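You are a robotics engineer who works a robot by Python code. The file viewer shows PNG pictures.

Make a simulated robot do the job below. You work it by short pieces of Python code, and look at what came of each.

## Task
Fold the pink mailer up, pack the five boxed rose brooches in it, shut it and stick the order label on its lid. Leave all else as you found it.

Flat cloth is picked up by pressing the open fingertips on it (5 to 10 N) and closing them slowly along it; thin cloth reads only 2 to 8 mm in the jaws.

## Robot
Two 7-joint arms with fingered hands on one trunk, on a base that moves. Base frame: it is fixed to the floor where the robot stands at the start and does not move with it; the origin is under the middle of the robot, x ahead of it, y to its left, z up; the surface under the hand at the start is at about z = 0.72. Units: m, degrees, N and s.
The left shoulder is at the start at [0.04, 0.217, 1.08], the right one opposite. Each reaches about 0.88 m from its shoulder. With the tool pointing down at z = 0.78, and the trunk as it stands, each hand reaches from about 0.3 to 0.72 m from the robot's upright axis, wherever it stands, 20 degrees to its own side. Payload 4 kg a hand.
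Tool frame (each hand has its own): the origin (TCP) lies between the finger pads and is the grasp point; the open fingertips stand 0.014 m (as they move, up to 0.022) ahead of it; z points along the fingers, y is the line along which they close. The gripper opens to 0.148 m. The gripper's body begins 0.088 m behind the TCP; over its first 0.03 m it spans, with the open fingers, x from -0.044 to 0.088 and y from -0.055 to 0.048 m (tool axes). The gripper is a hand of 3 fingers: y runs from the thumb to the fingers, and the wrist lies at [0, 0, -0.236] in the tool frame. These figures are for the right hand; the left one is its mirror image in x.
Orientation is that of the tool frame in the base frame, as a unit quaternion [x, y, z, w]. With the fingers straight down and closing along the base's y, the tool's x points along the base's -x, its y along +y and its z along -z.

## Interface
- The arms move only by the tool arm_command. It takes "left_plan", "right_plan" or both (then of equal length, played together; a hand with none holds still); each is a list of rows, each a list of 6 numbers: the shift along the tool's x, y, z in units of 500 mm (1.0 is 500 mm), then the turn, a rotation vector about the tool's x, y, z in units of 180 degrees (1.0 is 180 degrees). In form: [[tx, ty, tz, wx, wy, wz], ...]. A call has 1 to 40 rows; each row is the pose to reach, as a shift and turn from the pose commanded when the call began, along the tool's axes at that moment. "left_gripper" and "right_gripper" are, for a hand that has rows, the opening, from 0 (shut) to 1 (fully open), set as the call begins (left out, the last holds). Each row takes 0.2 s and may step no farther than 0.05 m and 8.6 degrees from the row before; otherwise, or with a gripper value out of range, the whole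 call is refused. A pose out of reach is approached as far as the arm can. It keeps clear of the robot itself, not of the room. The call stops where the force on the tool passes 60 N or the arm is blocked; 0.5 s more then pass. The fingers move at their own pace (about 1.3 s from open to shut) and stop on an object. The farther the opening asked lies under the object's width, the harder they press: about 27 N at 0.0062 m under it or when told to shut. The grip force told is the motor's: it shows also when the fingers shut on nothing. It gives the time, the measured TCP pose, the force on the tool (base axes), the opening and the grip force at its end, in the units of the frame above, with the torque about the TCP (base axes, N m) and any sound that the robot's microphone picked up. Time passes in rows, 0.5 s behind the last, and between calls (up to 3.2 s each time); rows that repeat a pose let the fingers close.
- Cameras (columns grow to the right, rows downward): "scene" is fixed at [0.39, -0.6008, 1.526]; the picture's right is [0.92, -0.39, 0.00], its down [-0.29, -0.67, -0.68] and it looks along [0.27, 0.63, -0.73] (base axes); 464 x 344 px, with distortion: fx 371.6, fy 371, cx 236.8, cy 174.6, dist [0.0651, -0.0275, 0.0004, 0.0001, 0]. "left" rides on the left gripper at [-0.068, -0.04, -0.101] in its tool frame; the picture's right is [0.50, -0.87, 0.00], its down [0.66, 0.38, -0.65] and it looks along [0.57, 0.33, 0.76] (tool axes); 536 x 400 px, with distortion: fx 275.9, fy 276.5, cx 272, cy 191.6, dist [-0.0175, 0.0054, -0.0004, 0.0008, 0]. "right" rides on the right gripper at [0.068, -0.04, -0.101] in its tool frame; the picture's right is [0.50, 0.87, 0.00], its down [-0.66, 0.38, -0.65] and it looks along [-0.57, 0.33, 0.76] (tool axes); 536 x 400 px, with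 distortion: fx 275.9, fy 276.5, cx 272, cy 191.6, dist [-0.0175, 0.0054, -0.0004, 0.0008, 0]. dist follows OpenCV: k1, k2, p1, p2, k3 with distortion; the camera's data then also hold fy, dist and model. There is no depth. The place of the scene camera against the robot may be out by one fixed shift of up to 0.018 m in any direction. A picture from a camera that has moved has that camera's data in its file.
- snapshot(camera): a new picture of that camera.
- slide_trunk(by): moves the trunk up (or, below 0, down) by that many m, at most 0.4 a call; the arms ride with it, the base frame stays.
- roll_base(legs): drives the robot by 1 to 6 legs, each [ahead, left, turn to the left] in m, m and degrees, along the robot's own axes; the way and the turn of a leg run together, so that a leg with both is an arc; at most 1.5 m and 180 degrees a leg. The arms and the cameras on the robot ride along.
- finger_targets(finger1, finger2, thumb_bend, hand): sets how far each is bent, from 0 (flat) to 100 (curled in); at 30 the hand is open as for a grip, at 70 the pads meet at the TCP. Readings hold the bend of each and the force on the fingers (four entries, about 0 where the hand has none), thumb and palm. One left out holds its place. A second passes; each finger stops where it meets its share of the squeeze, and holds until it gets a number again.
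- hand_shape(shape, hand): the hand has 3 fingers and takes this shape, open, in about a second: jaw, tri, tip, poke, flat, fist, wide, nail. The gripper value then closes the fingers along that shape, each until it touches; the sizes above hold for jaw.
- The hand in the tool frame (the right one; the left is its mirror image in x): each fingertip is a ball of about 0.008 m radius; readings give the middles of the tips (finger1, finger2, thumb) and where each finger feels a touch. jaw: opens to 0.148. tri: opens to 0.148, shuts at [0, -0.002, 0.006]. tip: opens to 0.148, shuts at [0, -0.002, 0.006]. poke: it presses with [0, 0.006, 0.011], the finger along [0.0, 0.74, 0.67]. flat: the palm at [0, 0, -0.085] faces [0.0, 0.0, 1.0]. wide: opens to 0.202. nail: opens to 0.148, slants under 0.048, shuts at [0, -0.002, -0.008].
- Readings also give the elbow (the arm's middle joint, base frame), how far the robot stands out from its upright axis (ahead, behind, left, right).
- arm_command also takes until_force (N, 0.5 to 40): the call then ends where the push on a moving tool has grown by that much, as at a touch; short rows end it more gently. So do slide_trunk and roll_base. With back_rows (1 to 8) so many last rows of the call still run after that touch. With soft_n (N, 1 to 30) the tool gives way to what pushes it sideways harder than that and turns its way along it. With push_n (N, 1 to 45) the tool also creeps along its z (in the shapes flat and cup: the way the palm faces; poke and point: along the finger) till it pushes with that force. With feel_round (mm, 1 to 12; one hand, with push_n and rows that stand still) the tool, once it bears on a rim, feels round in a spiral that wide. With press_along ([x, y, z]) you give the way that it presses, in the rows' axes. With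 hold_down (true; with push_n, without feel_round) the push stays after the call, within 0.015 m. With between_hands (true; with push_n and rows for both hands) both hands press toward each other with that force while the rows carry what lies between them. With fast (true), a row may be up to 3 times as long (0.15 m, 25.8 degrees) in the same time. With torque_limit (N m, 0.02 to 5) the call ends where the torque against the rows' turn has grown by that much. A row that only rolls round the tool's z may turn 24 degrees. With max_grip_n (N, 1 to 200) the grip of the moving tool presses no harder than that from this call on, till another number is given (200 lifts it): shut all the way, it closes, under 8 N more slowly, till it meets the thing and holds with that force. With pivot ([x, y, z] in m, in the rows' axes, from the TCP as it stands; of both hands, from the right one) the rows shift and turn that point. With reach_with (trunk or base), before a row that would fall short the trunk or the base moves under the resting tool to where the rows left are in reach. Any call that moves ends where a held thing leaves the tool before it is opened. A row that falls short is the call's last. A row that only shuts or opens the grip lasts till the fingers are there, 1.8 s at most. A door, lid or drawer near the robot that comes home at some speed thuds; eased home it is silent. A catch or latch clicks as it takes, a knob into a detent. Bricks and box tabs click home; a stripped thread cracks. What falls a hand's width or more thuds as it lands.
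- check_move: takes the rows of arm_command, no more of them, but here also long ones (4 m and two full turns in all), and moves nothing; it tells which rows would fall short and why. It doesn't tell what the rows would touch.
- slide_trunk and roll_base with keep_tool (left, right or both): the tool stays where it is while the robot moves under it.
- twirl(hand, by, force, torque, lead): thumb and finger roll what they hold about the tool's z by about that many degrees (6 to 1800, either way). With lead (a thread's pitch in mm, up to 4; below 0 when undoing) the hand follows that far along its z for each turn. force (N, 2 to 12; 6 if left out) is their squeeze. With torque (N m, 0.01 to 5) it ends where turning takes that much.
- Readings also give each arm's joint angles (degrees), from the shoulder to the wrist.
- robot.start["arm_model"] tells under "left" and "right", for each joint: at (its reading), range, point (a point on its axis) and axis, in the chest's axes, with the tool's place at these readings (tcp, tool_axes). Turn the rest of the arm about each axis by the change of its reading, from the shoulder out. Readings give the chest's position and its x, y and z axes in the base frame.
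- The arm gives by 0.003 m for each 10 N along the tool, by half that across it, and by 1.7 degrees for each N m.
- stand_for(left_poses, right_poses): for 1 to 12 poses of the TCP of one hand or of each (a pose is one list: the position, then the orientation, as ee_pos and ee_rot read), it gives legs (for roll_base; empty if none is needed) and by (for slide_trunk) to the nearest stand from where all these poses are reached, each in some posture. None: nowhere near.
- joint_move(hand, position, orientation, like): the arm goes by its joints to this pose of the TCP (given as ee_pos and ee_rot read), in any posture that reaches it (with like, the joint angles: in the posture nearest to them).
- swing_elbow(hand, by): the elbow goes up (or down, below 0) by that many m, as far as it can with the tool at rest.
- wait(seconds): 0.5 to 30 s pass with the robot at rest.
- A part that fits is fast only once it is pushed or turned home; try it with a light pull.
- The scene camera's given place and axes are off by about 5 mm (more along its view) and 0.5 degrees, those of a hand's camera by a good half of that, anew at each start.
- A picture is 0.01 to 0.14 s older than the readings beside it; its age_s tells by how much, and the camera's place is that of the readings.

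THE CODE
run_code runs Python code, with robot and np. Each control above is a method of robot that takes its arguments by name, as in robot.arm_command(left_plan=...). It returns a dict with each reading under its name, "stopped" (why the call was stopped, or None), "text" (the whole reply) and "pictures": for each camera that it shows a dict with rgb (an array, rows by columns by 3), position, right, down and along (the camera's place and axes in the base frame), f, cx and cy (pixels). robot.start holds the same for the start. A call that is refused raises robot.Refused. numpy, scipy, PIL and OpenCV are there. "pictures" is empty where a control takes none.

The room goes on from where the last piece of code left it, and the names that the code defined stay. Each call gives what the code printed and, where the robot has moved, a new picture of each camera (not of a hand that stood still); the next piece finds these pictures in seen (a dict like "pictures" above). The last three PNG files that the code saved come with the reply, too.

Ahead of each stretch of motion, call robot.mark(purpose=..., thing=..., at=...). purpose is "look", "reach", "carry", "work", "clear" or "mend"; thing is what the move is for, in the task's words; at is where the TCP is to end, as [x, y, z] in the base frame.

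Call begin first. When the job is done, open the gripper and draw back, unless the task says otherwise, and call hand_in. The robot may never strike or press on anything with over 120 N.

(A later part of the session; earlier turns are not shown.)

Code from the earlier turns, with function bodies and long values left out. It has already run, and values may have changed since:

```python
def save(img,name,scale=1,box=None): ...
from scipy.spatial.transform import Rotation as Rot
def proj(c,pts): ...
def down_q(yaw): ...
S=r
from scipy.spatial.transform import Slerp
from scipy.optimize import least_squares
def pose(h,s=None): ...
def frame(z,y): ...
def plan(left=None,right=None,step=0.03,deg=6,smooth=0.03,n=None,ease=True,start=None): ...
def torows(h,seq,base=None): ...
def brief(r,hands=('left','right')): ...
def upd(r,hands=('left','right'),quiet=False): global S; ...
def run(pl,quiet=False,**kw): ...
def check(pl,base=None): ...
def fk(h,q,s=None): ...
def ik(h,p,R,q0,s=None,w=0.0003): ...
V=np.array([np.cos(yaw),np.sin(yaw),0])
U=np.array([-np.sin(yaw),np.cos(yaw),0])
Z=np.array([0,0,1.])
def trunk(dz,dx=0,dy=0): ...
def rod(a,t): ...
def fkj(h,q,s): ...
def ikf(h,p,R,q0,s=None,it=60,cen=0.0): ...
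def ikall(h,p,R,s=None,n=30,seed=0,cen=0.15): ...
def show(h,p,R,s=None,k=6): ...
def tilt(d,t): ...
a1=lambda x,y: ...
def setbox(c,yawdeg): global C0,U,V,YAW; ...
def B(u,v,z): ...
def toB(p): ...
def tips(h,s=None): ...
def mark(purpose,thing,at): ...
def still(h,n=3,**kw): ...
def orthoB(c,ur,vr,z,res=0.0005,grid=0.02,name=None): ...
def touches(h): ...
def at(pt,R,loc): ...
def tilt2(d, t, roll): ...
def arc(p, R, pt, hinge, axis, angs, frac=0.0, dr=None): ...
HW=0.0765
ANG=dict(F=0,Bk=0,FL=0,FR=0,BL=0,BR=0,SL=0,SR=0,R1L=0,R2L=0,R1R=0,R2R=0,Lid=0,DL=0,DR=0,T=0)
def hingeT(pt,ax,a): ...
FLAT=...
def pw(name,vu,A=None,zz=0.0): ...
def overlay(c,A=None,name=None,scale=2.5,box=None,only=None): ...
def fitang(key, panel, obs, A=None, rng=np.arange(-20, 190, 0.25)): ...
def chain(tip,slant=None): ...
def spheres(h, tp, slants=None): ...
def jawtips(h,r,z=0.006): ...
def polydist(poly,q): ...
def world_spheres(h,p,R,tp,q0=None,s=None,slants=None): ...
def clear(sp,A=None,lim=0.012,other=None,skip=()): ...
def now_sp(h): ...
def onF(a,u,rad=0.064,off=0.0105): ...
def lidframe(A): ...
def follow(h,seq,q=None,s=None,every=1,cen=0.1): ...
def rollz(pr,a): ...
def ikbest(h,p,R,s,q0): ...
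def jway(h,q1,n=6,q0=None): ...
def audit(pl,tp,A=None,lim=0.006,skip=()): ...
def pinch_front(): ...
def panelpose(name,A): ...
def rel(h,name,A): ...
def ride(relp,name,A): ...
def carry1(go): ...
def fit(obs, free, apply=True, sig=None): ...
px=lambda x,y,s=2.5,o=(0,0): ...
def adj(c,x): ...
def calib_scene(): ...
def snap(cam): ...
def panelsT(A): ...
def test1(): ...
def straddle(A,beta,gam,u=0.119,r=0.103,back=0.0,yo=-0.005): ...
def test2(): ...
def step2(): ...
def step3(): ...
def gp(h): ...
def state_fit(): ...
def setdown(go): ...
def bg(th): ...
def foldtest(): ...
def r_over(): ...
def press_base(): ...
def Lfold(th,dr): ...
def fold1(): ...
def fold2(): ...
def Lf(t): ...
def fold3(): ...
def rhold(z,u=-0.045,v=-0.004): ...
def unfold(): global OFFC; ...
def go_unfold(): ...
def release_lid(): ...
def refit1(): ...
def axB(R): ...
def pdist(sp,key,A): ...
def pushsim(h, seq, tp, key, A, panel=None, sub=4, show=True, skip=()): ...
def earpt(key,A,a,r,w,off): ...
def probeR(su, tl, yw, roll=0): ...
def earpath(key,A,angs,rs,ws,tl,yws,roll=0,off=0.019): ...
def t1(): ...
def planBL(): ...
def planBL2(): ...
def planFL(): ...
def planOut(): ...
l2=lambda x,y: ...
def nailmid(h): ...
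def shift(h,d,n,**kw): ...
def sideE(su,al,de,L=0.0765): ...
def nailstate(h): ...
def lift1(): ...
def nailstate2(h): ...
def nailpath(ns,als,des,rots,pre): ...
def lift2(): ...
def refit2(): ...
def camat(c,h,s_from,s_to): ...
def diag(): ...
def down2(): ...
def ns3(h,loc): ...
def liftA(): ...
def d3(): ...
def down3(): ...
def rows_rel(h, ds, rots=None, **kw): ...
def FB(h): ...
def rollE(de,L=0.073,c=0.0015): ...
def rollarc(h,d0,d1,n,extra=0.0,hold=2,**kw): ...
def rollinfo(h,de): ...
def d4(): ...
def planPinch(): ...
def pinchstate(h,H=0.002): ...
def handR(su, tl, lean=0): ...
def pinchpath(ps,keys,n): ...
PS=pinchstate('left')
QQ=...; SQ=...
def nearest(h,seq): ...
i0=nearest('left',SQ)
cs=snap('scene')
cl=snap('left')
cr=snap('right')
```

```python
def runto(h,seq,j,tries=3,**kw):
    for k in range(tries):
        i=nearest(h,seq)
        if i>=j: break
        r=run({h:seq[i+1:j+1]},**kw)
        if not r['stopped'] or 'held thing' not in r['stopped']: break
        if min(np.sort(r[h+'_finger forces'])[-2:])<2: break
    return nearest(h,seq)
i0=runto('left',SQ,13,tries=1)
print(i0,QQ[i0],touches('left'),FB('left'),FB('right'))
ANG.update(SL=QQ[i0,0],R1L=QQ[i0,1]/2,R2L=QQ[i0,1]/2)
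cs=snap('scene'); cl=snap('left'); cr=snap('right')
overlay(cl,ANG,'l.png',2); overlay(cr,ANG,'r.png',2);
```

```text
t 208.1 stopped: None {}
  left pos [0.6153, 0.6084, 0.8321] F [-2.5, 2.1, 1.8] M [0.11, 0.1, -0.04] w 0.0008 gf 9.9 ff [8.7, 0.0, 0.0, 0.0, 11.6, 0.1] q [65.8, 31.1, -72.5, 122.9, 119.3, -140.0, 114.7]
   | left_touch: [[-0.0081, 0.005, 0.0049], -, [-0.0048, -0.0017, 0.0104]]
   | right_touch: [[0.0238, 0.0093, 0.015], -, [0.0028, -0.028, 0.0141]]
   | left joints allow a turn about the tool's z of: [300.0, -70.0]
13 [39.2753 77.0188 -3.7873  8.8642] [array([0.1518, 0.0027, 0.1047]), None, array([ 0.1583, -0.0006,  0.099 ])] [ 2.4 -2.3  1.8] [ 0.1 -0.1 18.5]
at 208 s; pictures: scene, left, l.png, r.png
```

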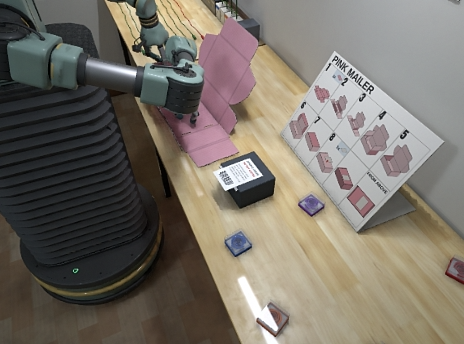

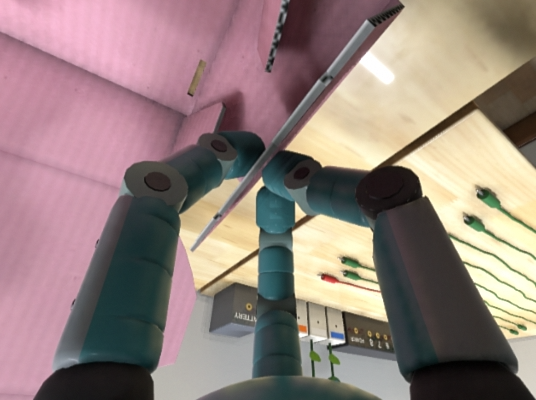

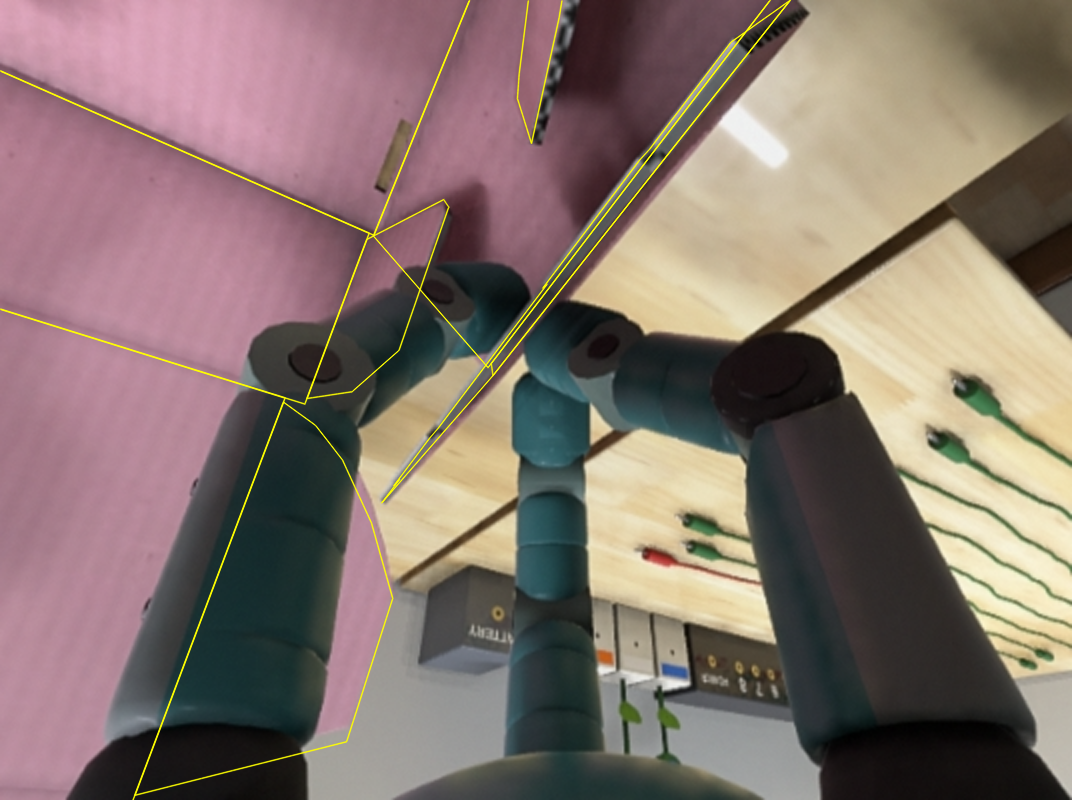

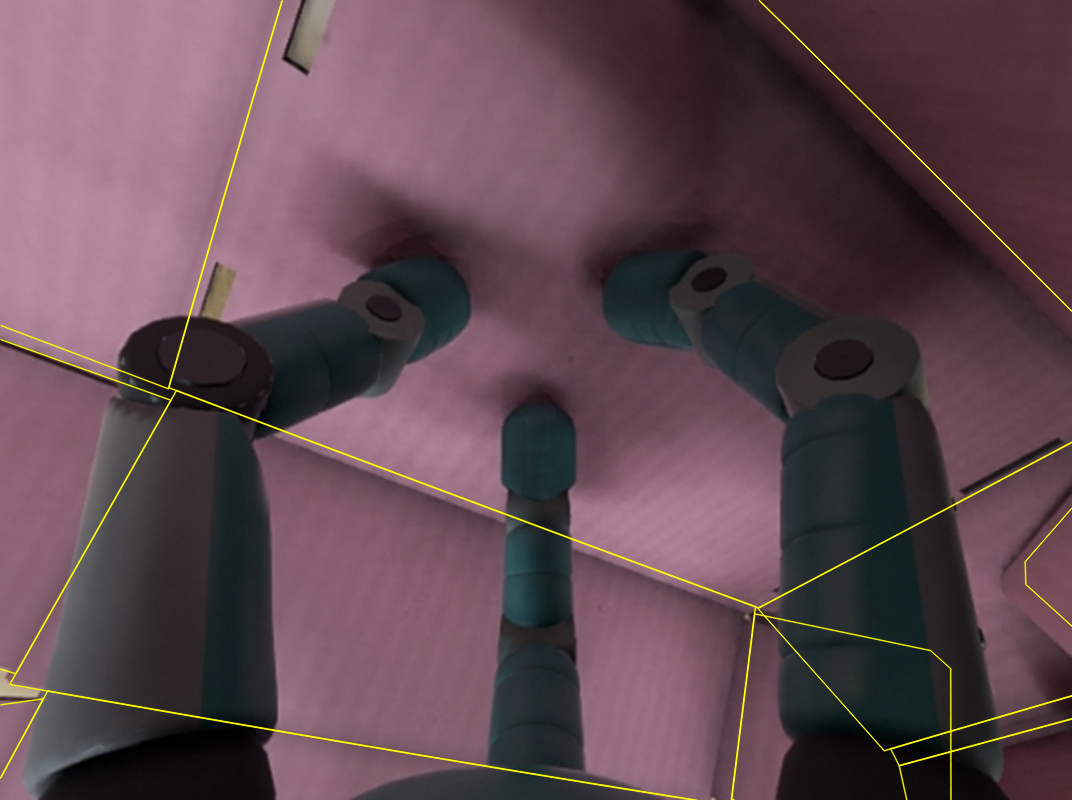

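```python
i0=runto('left',SQ,21,tries=1)
print(i0,QQ[i0],touches('left'),FB('left'),FB('right'))
ANG.update(SL=QQ[i0,0],R1L=QQ[i0,1]/2,R2L=QQ[i0,1]/2,FL=86,BL=86)
cs=snap('scene'); cl=snap('left'); cr=snap('right')
overlay(cs,ANG,'s.png',6,(110,0,310,180)); overlay(cl,ANG,'l.png',2); overlay(cr,ANG,'r.png',2);
```

```text
t 210.3 stopped: None {}
  left pos [0.6208, 0.5408, 0.8499] F [-1.8, 1.5, 1.2] M [0.12, 0.02, 0.01] w 0.0023 gf 10.2 ff [9.7, 0.0, 0.0, 0.0, 11.7, 0.0] q [76.8, 18.1, -86.7, 120.9, 117.7, -140.1, 130.6]
   | left_touch: [[-0.0095, 0.0075, 0.0049], -, [-0.0049, 0.0011, 0.0091]]
   | right_touch: [[0.0239, 0.0083, 0.0153], -, [0.0021, -0.0279, 0.0138]]
   | left joints allow a turn about the tool's z of: [260.0, -50.0]
21 [85. 45. -8. 18.] [array([0.082 , 0.0033, 0.1222]), None, array([0.0897, 0.0012, 0.1182])] [ 1.7 -1.6  1.2] [-0.8  0.5 19.2]
at 210 s; pictures: scene, left, s.png, l.png, r.png
```

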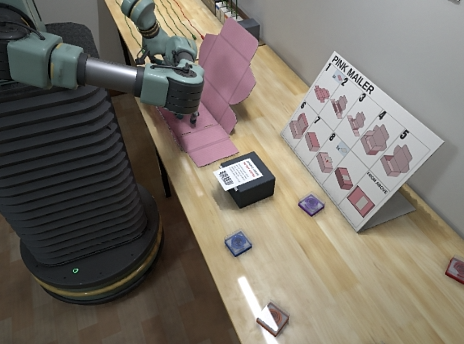

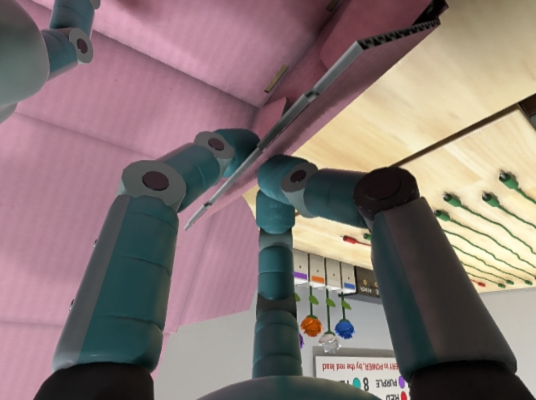

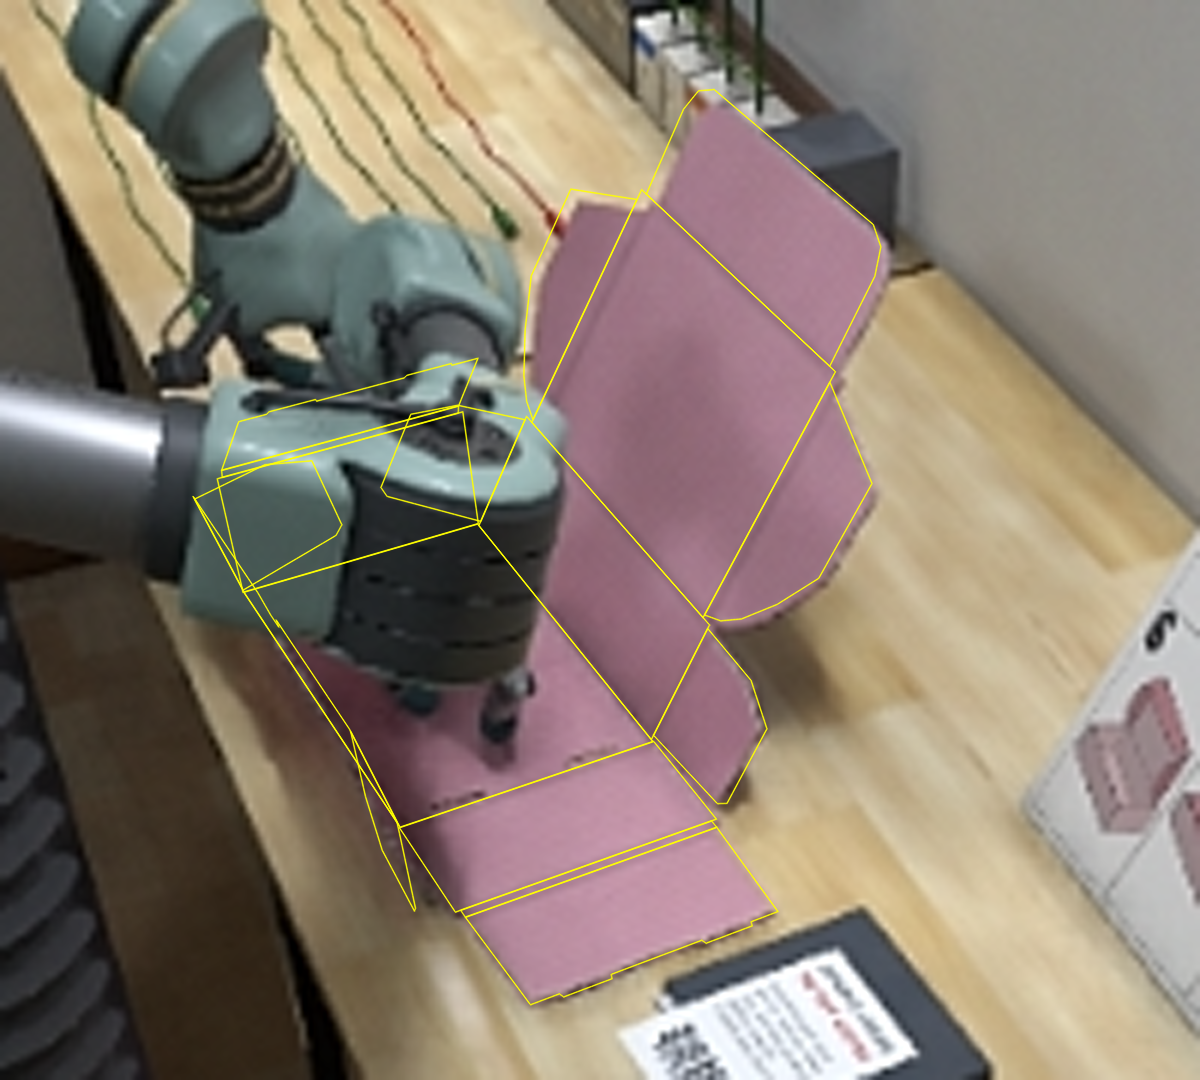

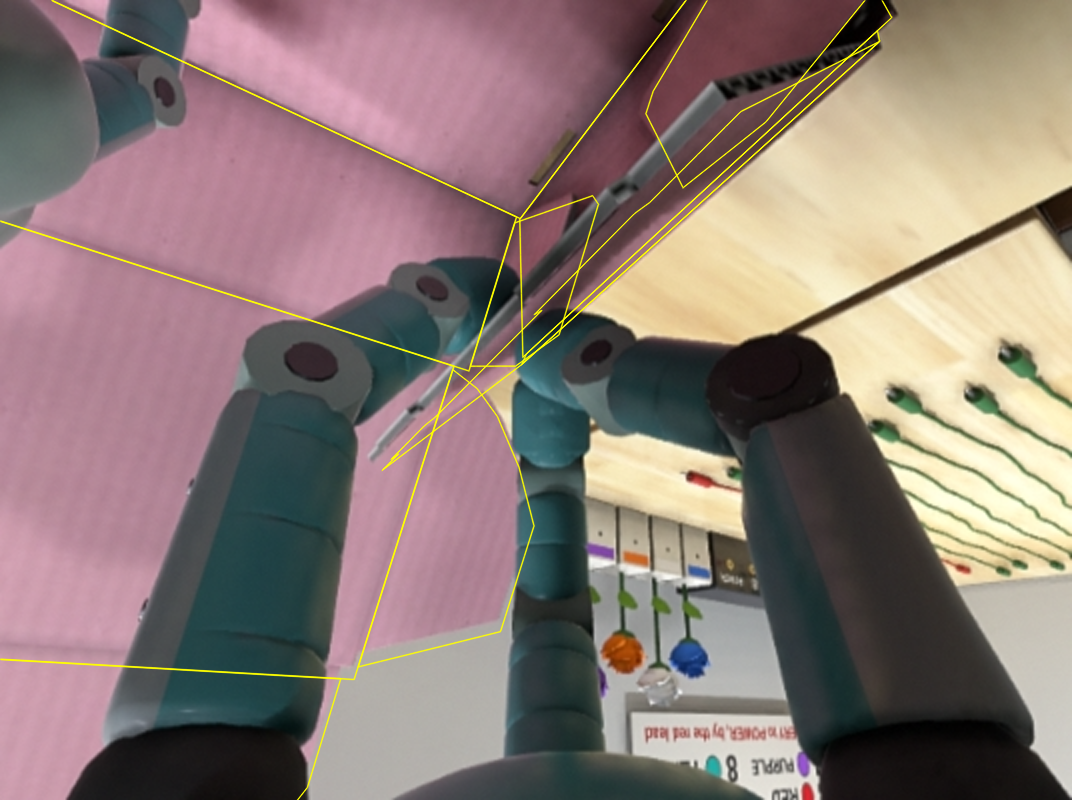

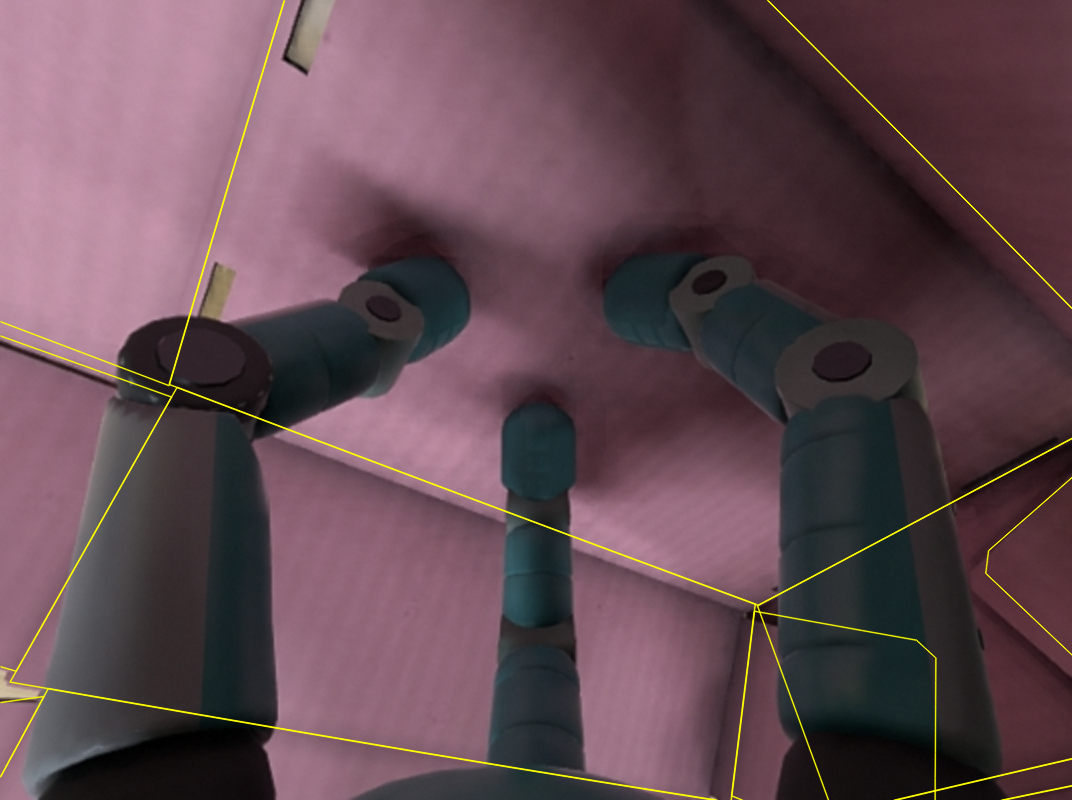

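```python
def boxdist(W,r,lo,hi): d=np.maximum(np.maximum(np.array(lo)-W,W-np.array(hi)),0); return np.linalg.norm(d,axis=1)-r
def dispdist(sp):
    d=np.minimum(boxdist(sp[1],sp[2],(0.63,-0.03,0.7),(0.77,0.105,0.805)),boxdist(sp[1],sp[2],(0.56,-0.01,0.785),(0.70,0.09,0.81))); i=d.argmin(); return d[i],sp[0][i]
def minclear(sp,A,keys,table=True):
    nm,W,r=sp[:3]; T=panelsT(A); b=toB(W); X=np.c_[b[:,1],b[:,0],b[:,2],np.ones(len(b))]; best=(1,'')
    for k in keys:
        L=X@np.linalg.inv(T[k]).T; d=np.hypot(polydist(FLAT[k],L[:,:2]),L[:,2]+0.0009)-r-0.0009; i=d.argmin()
        if d[i]<best[0]: best=(d[i],nm[i]+':'+k)
    d=b[:,2]-r; i=d.argmin()
    if table and d[i]<best[0]: best=(d[i],nm[i]+':floor')
    return best
def wallgrip(th,u,r,gam,beta,rollth,back=0.0,yo=-0.005):
    # right hand straddles the back wall (angle th) from the right; its own roll is that of a wall at rollth
    g,b,t=np.radians([gam,beta,rollth]); er=V*np.cos(t)+Z*np.sin(t); n=-V*np.sin(t)+Z*np.cos(t)
    a=(-U*np.cos(g)+er*np.sin(g)); R=frame(-(a*np.cos(b)+n*np.sin(b)),-n)
    t=np.radians(th); P_=B(u,HW+r*np.cos(t),r*np.sin(t))+0.0009*(V*np.sin(t)-Z*np.cos(t))
    return at(P_+a*back,R,(0,yo,0.006))
def search():
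    res=[]
    for u in (-0.105,-0.12,-0.135):
     for r in (0.045,0.055):
      for gam in (15,22,30,38):
       for beta in (0,6,12):
        for ro in (62,70):
            m=[]
            for th in (57,61):
                A=dict(ANG,Bk=th,BR=-6)
                for bk in (0,0.03,0.06):
                    sp=world_spheres('right',*wallgrip(59,u,r,gam,beta,ro,bk,yo=-0.007),jawtips('right',0.028)); m.append(minclear(sp,A,('Bk','BR','DR','Lid'))); m.append(dispdist(sp))
            A=dict(ANG,Bk=90,BR=-3); sp=world_spheres('right',*wallgrip(90,u,r,gam,beta,90),jawtips('right',0.0095)); m.append(minclear(sp,A,('DR','Lid'))); m.append(dispdist(sp))
            res.append((min(m),u,r,gam,beta,ro))
    res.sort(key=lambda x:-x[0][0])
    for x in res[:14]: print(round(x[0][0]*1000,1),x[0][1],x[1:])
    print('best on the wall itself',[(round(x[0][0]*1000,1),x[0][1],x[1:]) for x in res if x[1]==-0.105][:4])
ANG.update(Bk=59)
search()
```

```text
4.3 f2-tip:BR (-0.135, 0.055, 30, 0, 62)
3.8 f2-tip:BR (-0.135, 0.055, 38, 0, 62)
3.5 f2-tip:BR (-0.12, 0.055, 30, 0, 62)
3.0 f2-tip:BR (-0.135, 0.055, 30, 6, 62)
2.9 f2-tip:floor (-0.135, 0.045, 38, 0, 62)
1.0 f2-prox:floor (-0.12, 0.045, 30, 6, 62)
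1.0 f2-prox:floor (-0.135, 0.045, 30, 6, 62)
1.0 f1-prox:DR (-0.135, 0.045, 30, 12, 62)
0.9 f1-prox:DR (-0.135, 0.045, 38, 6, 62)
0.5 f2-prox:floor (-0.135, 0.045, 30, 0, 70)
-0.2 f1-prox:DR (-0.135, 0.055, 30, 0, 70)
-0.7 palm:DR (-0.12, 0.045, 38, 0, 62)
-1.1 palm:DR (-0.12, 0.055, 38, 0, 62)
-1.1 f1-prox:DR (-0.12, 0.055, 30, 6, 62)
best on the wall itself [(np.float64(-1.3), 'wrist', (-0.105, 0.055, 22, 6, 62)), (np.float64(-1.9), 'f1-prox:DR', (-0.105, 0.055, 22, 0, 70)), (np.float64(-2.3), 'palm:DR', (-0.105, 0.055, 30, 0, 62)), (np.float64(-2.5), 'f2-prox:floor', (-0.105, 0.055, 22, 0, 62))]
at 210 s; pictures: none, as the robot has not moved
```

```python
SQ,QQ=pinchpath(PS,[(85,45,-8,18),(66,50,-1,12),(48,53,6,6)],8)
mark('work','left side wall of the pink mailer',SQ[-1][0])
run({'left':SQ+[SQ[-1]]*2})
print(touches('left'),S['left_mean force'],FB('right'))
ANG.update(SL=48,R1L=26.5,R2L=26.5,FL=75,BL=78)
cs=snap('scene'); cl=snap('left'); cr=snap('right')
overlay(cs,ANG,'s.png',6,(110,0,310,180)); overlay(cl,ANG,'l.png',2);
```

```text
t 212.4 stopped: None {}
  left pos [0.6154, 0.615, 0.8413] F [-0.9, 0.4, 1.4] M [0.02, -0.03, 0.0] w 0.0005 gf 7.9 ff [7.5, 0.1, 0.0, 0.1, 8.7, 0.0] q [59.6, 37.2, -61.6, 124.7, 115.1, -129.8, 100.2]
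   | left_mean force: [0.19, 1.46, 1.59]
   | left_touch: [[-0.0074, 0.0049, 0.0051], -, [-0.005, 0.0014, 0.0081]]
   | right_mean force: [0.0, -0.13, 19.97]
   | right_touch: [[0.024, 0.0085, 0.0147], -, [0.0015, -0.0274, 0.0147]]
   | left joints allow a turn about the tool's z of: [290.0, -80.0]
[array([0.1581, 0.0034, 0.1153]), None, array([0.1616, 0.002 , 0.1117])] [0.19, 1.46, 1.59] [-0.  -0.7 19.5]
at 212 s; pictures: scene, left, s.png, l.png
```

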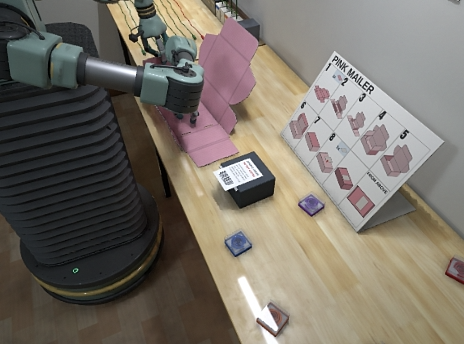

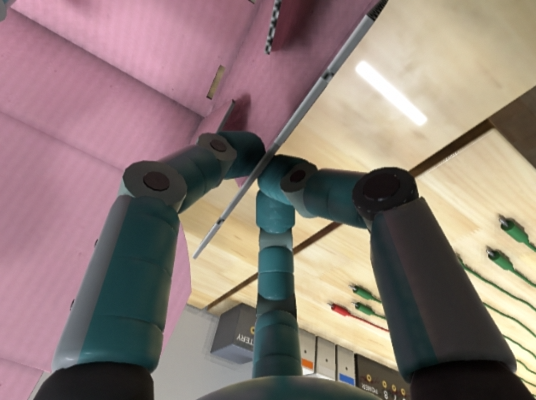

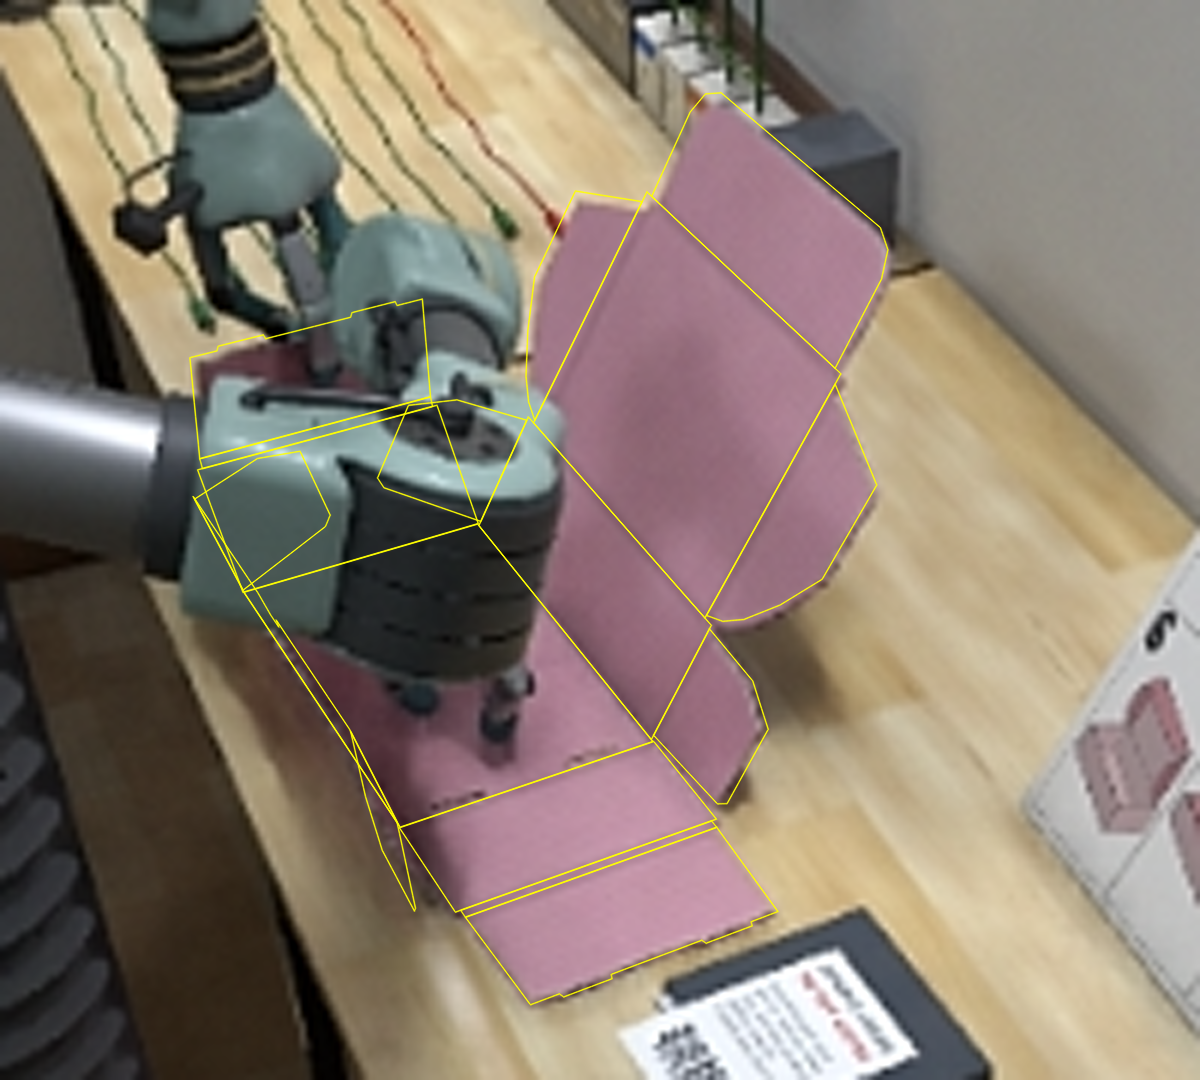

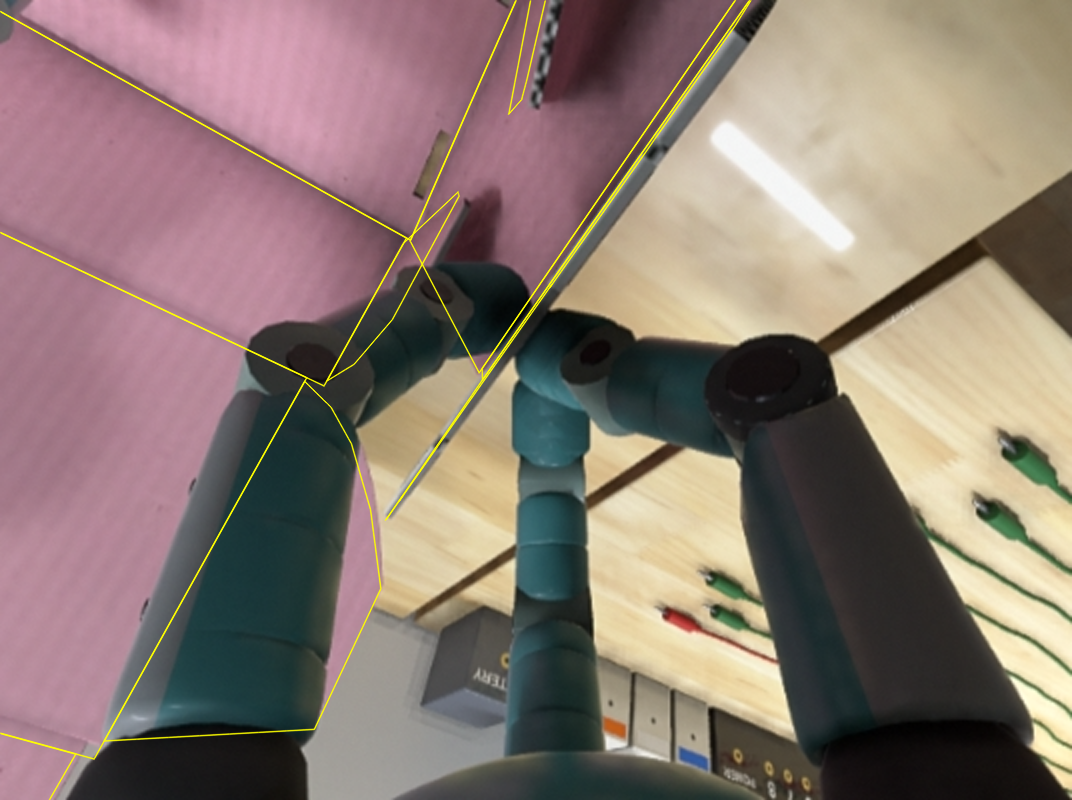

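```python
mark('clear','left side wall of the pink mailer',B(0.26,0,0.09))
upd(robot.finger_targets(finger1=42,finger2=62,thumb_bend=62,hand='left'),('left',))
print(S['left_fingertips'],S['left_bend'],toB(tips('left')).round(4),touches('left'))
```

```text
t 213.8 stopped: None {}
  left pos [0.6152, 0.6148, 0.8409] F [-0.5, 0.7, 0.0] M [0.02, 0.04, -0.04] w 0.0486 gf 0.1 ff [0.0, 0.0, 0.1, 0.0, 0.5, 0.0] q [59.5, 37.2, -61.6, 124.8, 115.1, -129.8, 100.2]
   | left_mean force: [0.16, 0.46, 0.39]
   | left_touch: [-, -, [-0.006, -0.0164, 0.0048]]
   | right_mean force: [-0.73, 0.02, 19.95]
   | right_touch: [[0.0248, 0.0091, 0.0145], -, [0.0017, -0.0291, 0.0141]]
[[-0.0456, 0.0258, 0.0076], [0.0196, 0.0107, 0.0063], [0.0004, -0.0199, 0.004]] [46.0, 62.0, 62.0] [[ 0.1144  0.002   0.1172]
 [ 0.1781  0.022   0.1135]
 [ 0.1771 -0.0141  0.1119]] [None, None, array([ 0.1697, -0.0143,  0.1119])]
at 214 s; pictures: scene, left
```

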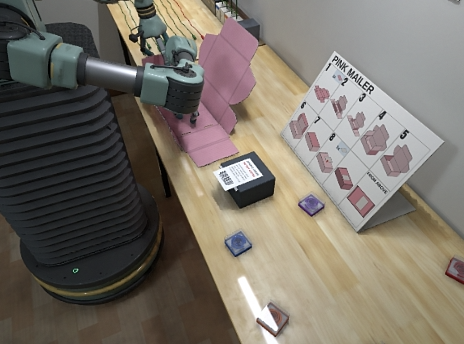

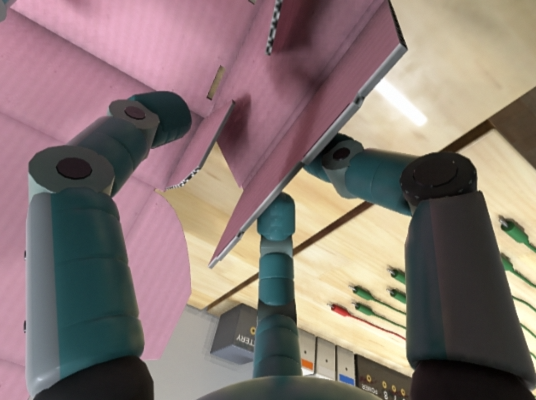

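```python
cl=snap('left'); save(cl['rgb'],'l0.png',2)
def fitside(c,pts,side='L',bias=None):
    # pts: (pixel, panel, flat point); fits wall and roll angle
    su=1 if side=='L' else -1; bias=np.zeros(3) if bias is None else bias
    def f(x):
        A=dict(ANG); A['S'+side]=x[0]; A['R1'+side]=A['R2'+side]=x[1]/2
        return np.concatenate([proj(c,pw(pn+side,[(q[0],su*q[1])],A)+bias)[0]-uv for uv,pn,q in pts])
    o=least_squares(f,[ANG['S'+side],2*ANG['R1'+side]]); print('wall, roll',o.x.round(1),o.fun.round(1))
    ANG['S'+side]=o.x[0]; ANG['R1'+side]=ANG['R2'+side]=o.x[1]/2
LB=0.0025*U-0.002*V
fitside(cl,[(np.array([405,49.]),'R2',(-0.071,0.275)),(np.array([209,265.]),'R2',(0.071,0.275)),(np.array([243,188.]),'S',(0.077,0.1955))],bias=LB)
overlay(cl,ANG,'l.png',2);
```

```text
wall, roll [48.7 44.5] [  7.3 -12.1   2.6   4.6  -1.   -1.3]
at 214 s; pictures: l0.png, l.png
```

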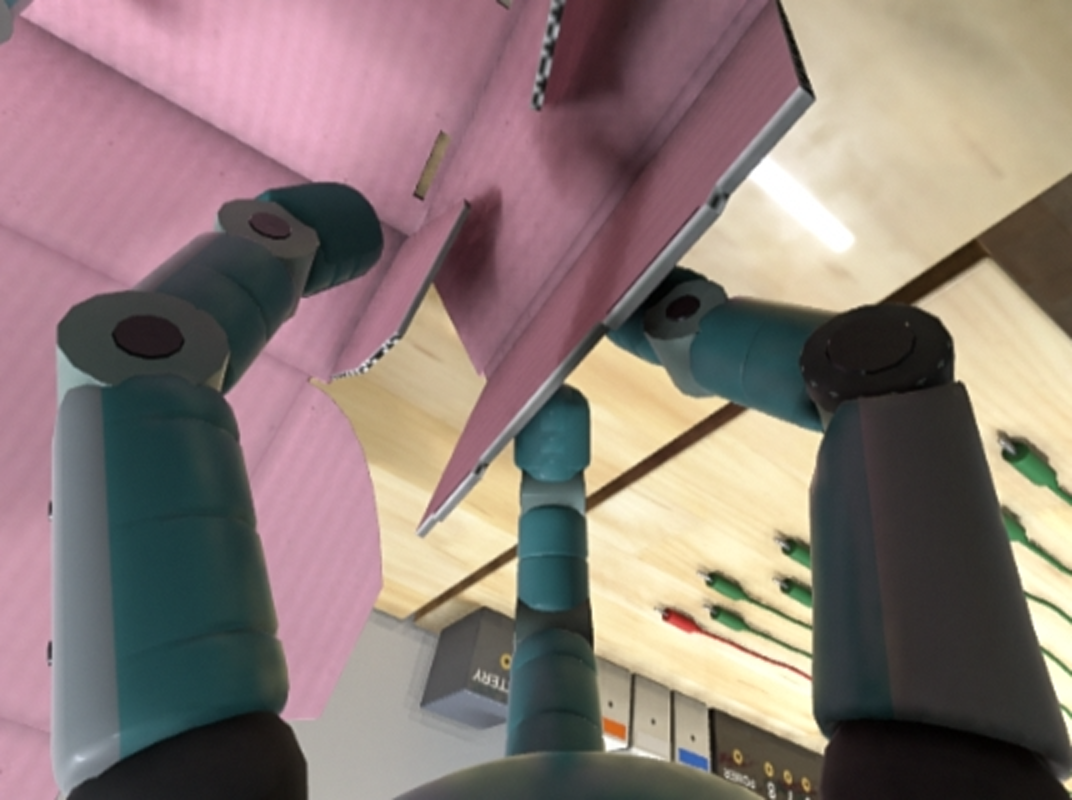

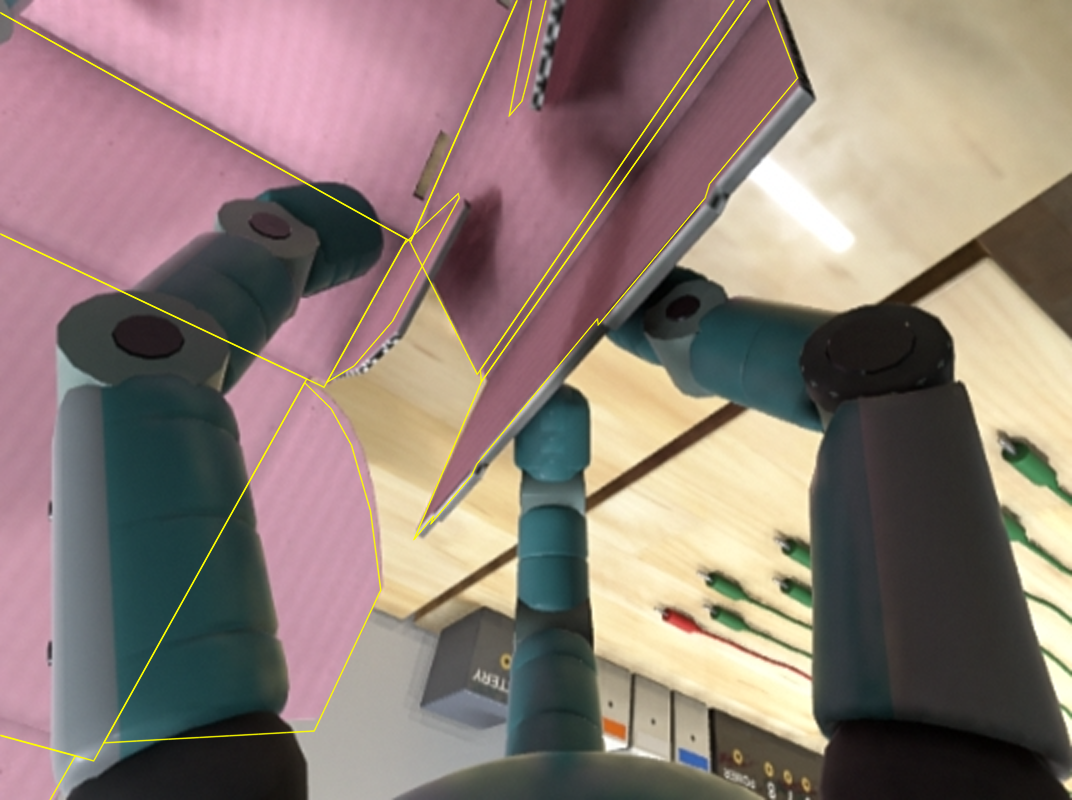

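```python
FORK={'left':jawtips('left',[0.060,0.0235,0.0235])}
def forkpose(su,P_,tl,lean=6,v=-0.004):
    h='left' if su>0 else 'right'
    return at(B(su*P_[0],v,P_[1]),handR(su,tl,lean),FORK[h][0])
def topR(tl): t=np.radians(tl); return frame(V*np.sin(t)-Z*np.cos(t),V)
def both(a,b):
    n=max(len(a),len(b)); return {'left':a+[a[-1]]*(n-len(a)),'right':b+[b[-1]]*(n-len(b))}
def planSwap():
    l=plan(left=[forkpose(1,(0.155,0.152),24),forkpose(1,(0.208,0.155),42),forkpose(1,(0.226,0.128),48)],step=0.016,deg=5,smooth=0.014)['left']
    p0,R0=pose('right'); sl=Slerp([0,1],Rot.concatenate([R0,topR(12)]))
    r=plan(right=[(B(-0.047,0.0,0.085),sl(0.12)),(B(-0.055,0.05,0.22),sl(0.55)),(B(-0.06,0.15,0.295),sl(0.9)),(B(-0.06,0.205,0.30),sl(1.0))],step=0.03,deg=6.2,smooth=0.03)['right']
    return both(l,[(p0,R0)]*3+r)
PL=planSwap(); print(len(PL['left']))
audit(PL,{'left':FORK['left'],'right':jawtips('right',0.04)},dict(ANG,SL=42,R1L=19,R2L=19),0.008)
follow('left',PL['left'],every=5); follow('right',PL['right'],every=4); check(PL)
```

```text
19
audit 19 rows:
  0 l: th-mid:R2L=-9 th-tip:R2L=-8 f2-tip:R2L=-7 f2-mid:R2L=-3 | r: th-tip:base=0 f1-tip:base=2 f2-tip:base=2 th-tip:table=2 f1-tip:table=3 f2-tip:table=4
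  1 l: f2-tip:R2L=-6 th-tip:R2L=-5 th-mid:R2L=1 f2-mid:R2L=4 | r: th-tip:base=0 f1-tip:base=2 f2-tip:base=2 th-tip:table=2 f1-tip:table=3 f2-tip:table=4
  2 l: f2-tip:R2L=4 th-tip:R2L=5 | r: th-tip:base=0 f1-tip:base=2 f2-tip:base=2 th-tip:table=2 f1-tip:table=3 f2-tip:table=4
0 [0.614 0.623 0.843] [  60.   41.  -62.  125.  111. -121.   93.] 0.0 [0.49 0.91 0.99]
5 [0.604 0.687 0.847] [ 39.  63. -44. 122. 111. -79.  44.] 0.0 [0.37 1.01 1.  ]
10 [0.602 0.717 0.81 ] [ 22.  66. -35. 111. 123. -67.  12.] 0.0 [0.32 1.02 0.99]
15 [0.602 0.717 0.81 ] [ 21.  65. -33. 111. 123. -68.  13.] 0.0 [0.32 1.02 0.98]
18 [0.602 0.717 0.81 ] [ 20.  64. -32. 111. 122. -69.  14.] 0.0 [0.32 1.01 0.98]
0 [0.637 0.403 0.738] [ 72.  24. -95. 101. 101. -96.   8.] 0.0 [0.56 0.13 1.02]
4 [0.637 0.402 0.778] [ 76.  26. -93. 106. 105. -99.  17.] 0.0 [0.56 0.13 1.05]
8 [0.661 0.4   0.871] [  89.   27.  -93.  107.  115. -100.   41.] 0.0 [0.57 0.12 1.12]
12 [0.72  0.401 0.967] [ 101.   24.  -94.   96.  125. -101.   64.] 0.0 [0.57 0.13 1.19]
16 [0.802 0.407 1.017] [ 103.   16.  -91.   72.  127. -107.   76.] 0.0 [0.58 0.19 1.21]
18 [0.842 0.411 1.022] [ 101.   10.  -88.   57.  125. -110.   76.] 0.0 [0.59 0.22 1.2 ]
every row is in reach
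left fingertips at the last pose, as now bent (base frame): [[0.602, 0.677, 0.844], [0.621, 0.724, 0.8], [0.584, 0.72, 0.799]]
right fingertips at the last pose, as now bent (base frame): [[0.851, 0.431, 1.01], [0.857, 0.384, 1.009], [0.816, 0.403, 1.001]]
at 214 s; pictures: scene
```

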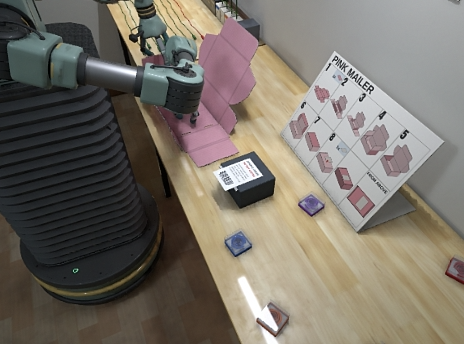

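```python
mark('reach','top edge of the pink mailer lid, to hold the back wall upright',PL['right'][-1][0])
run(PL)
ANG.update(SL=42,R1L=19,R2L=19)
cs=snap('scene'); cl=snap('left'); cr=snap('right')
overlay(cs,ANG,'s.png',6,(110,0,310,180)); overlay(cl,ANG,'l.png',2); overlay(cr,ANG,'r.png',2);
```

```text
t 219.2 stopped: None {}
  left pos [0.6008, 0.719, 0.8112] F [-0.8, 0.5, -0.6] M [-0.02, -0.01, 0.05] w 0.0585 gf 0.0 ff [0.0, 0.0, 0.0, 0.1, 0.0, 0.0] q [9.7, 47.5, -4.4, 112.2, 121.5, -98.9, 29.7]
  right pos [0.8403, 0.4065, 1.0133] F [-1.0, -0.2, -0.3] M [-0.01, -0.03, 0.0] w 0.0381 gf 0.0 ff [0.0, 0.0, 0.0, 0.0, 0.1, 0.0] q [106.7, 11.9, -101.0, 61.3, 130.3, -98.8, 72.5]
   | left joints allow a turn about the tool's z of: [240.0, -160.0]
   | right joints allow a turn about the tool's z of: [120.0, -270.0]
at 219 s; pictures: scene, right, left, s.png, l.png, r.png
```

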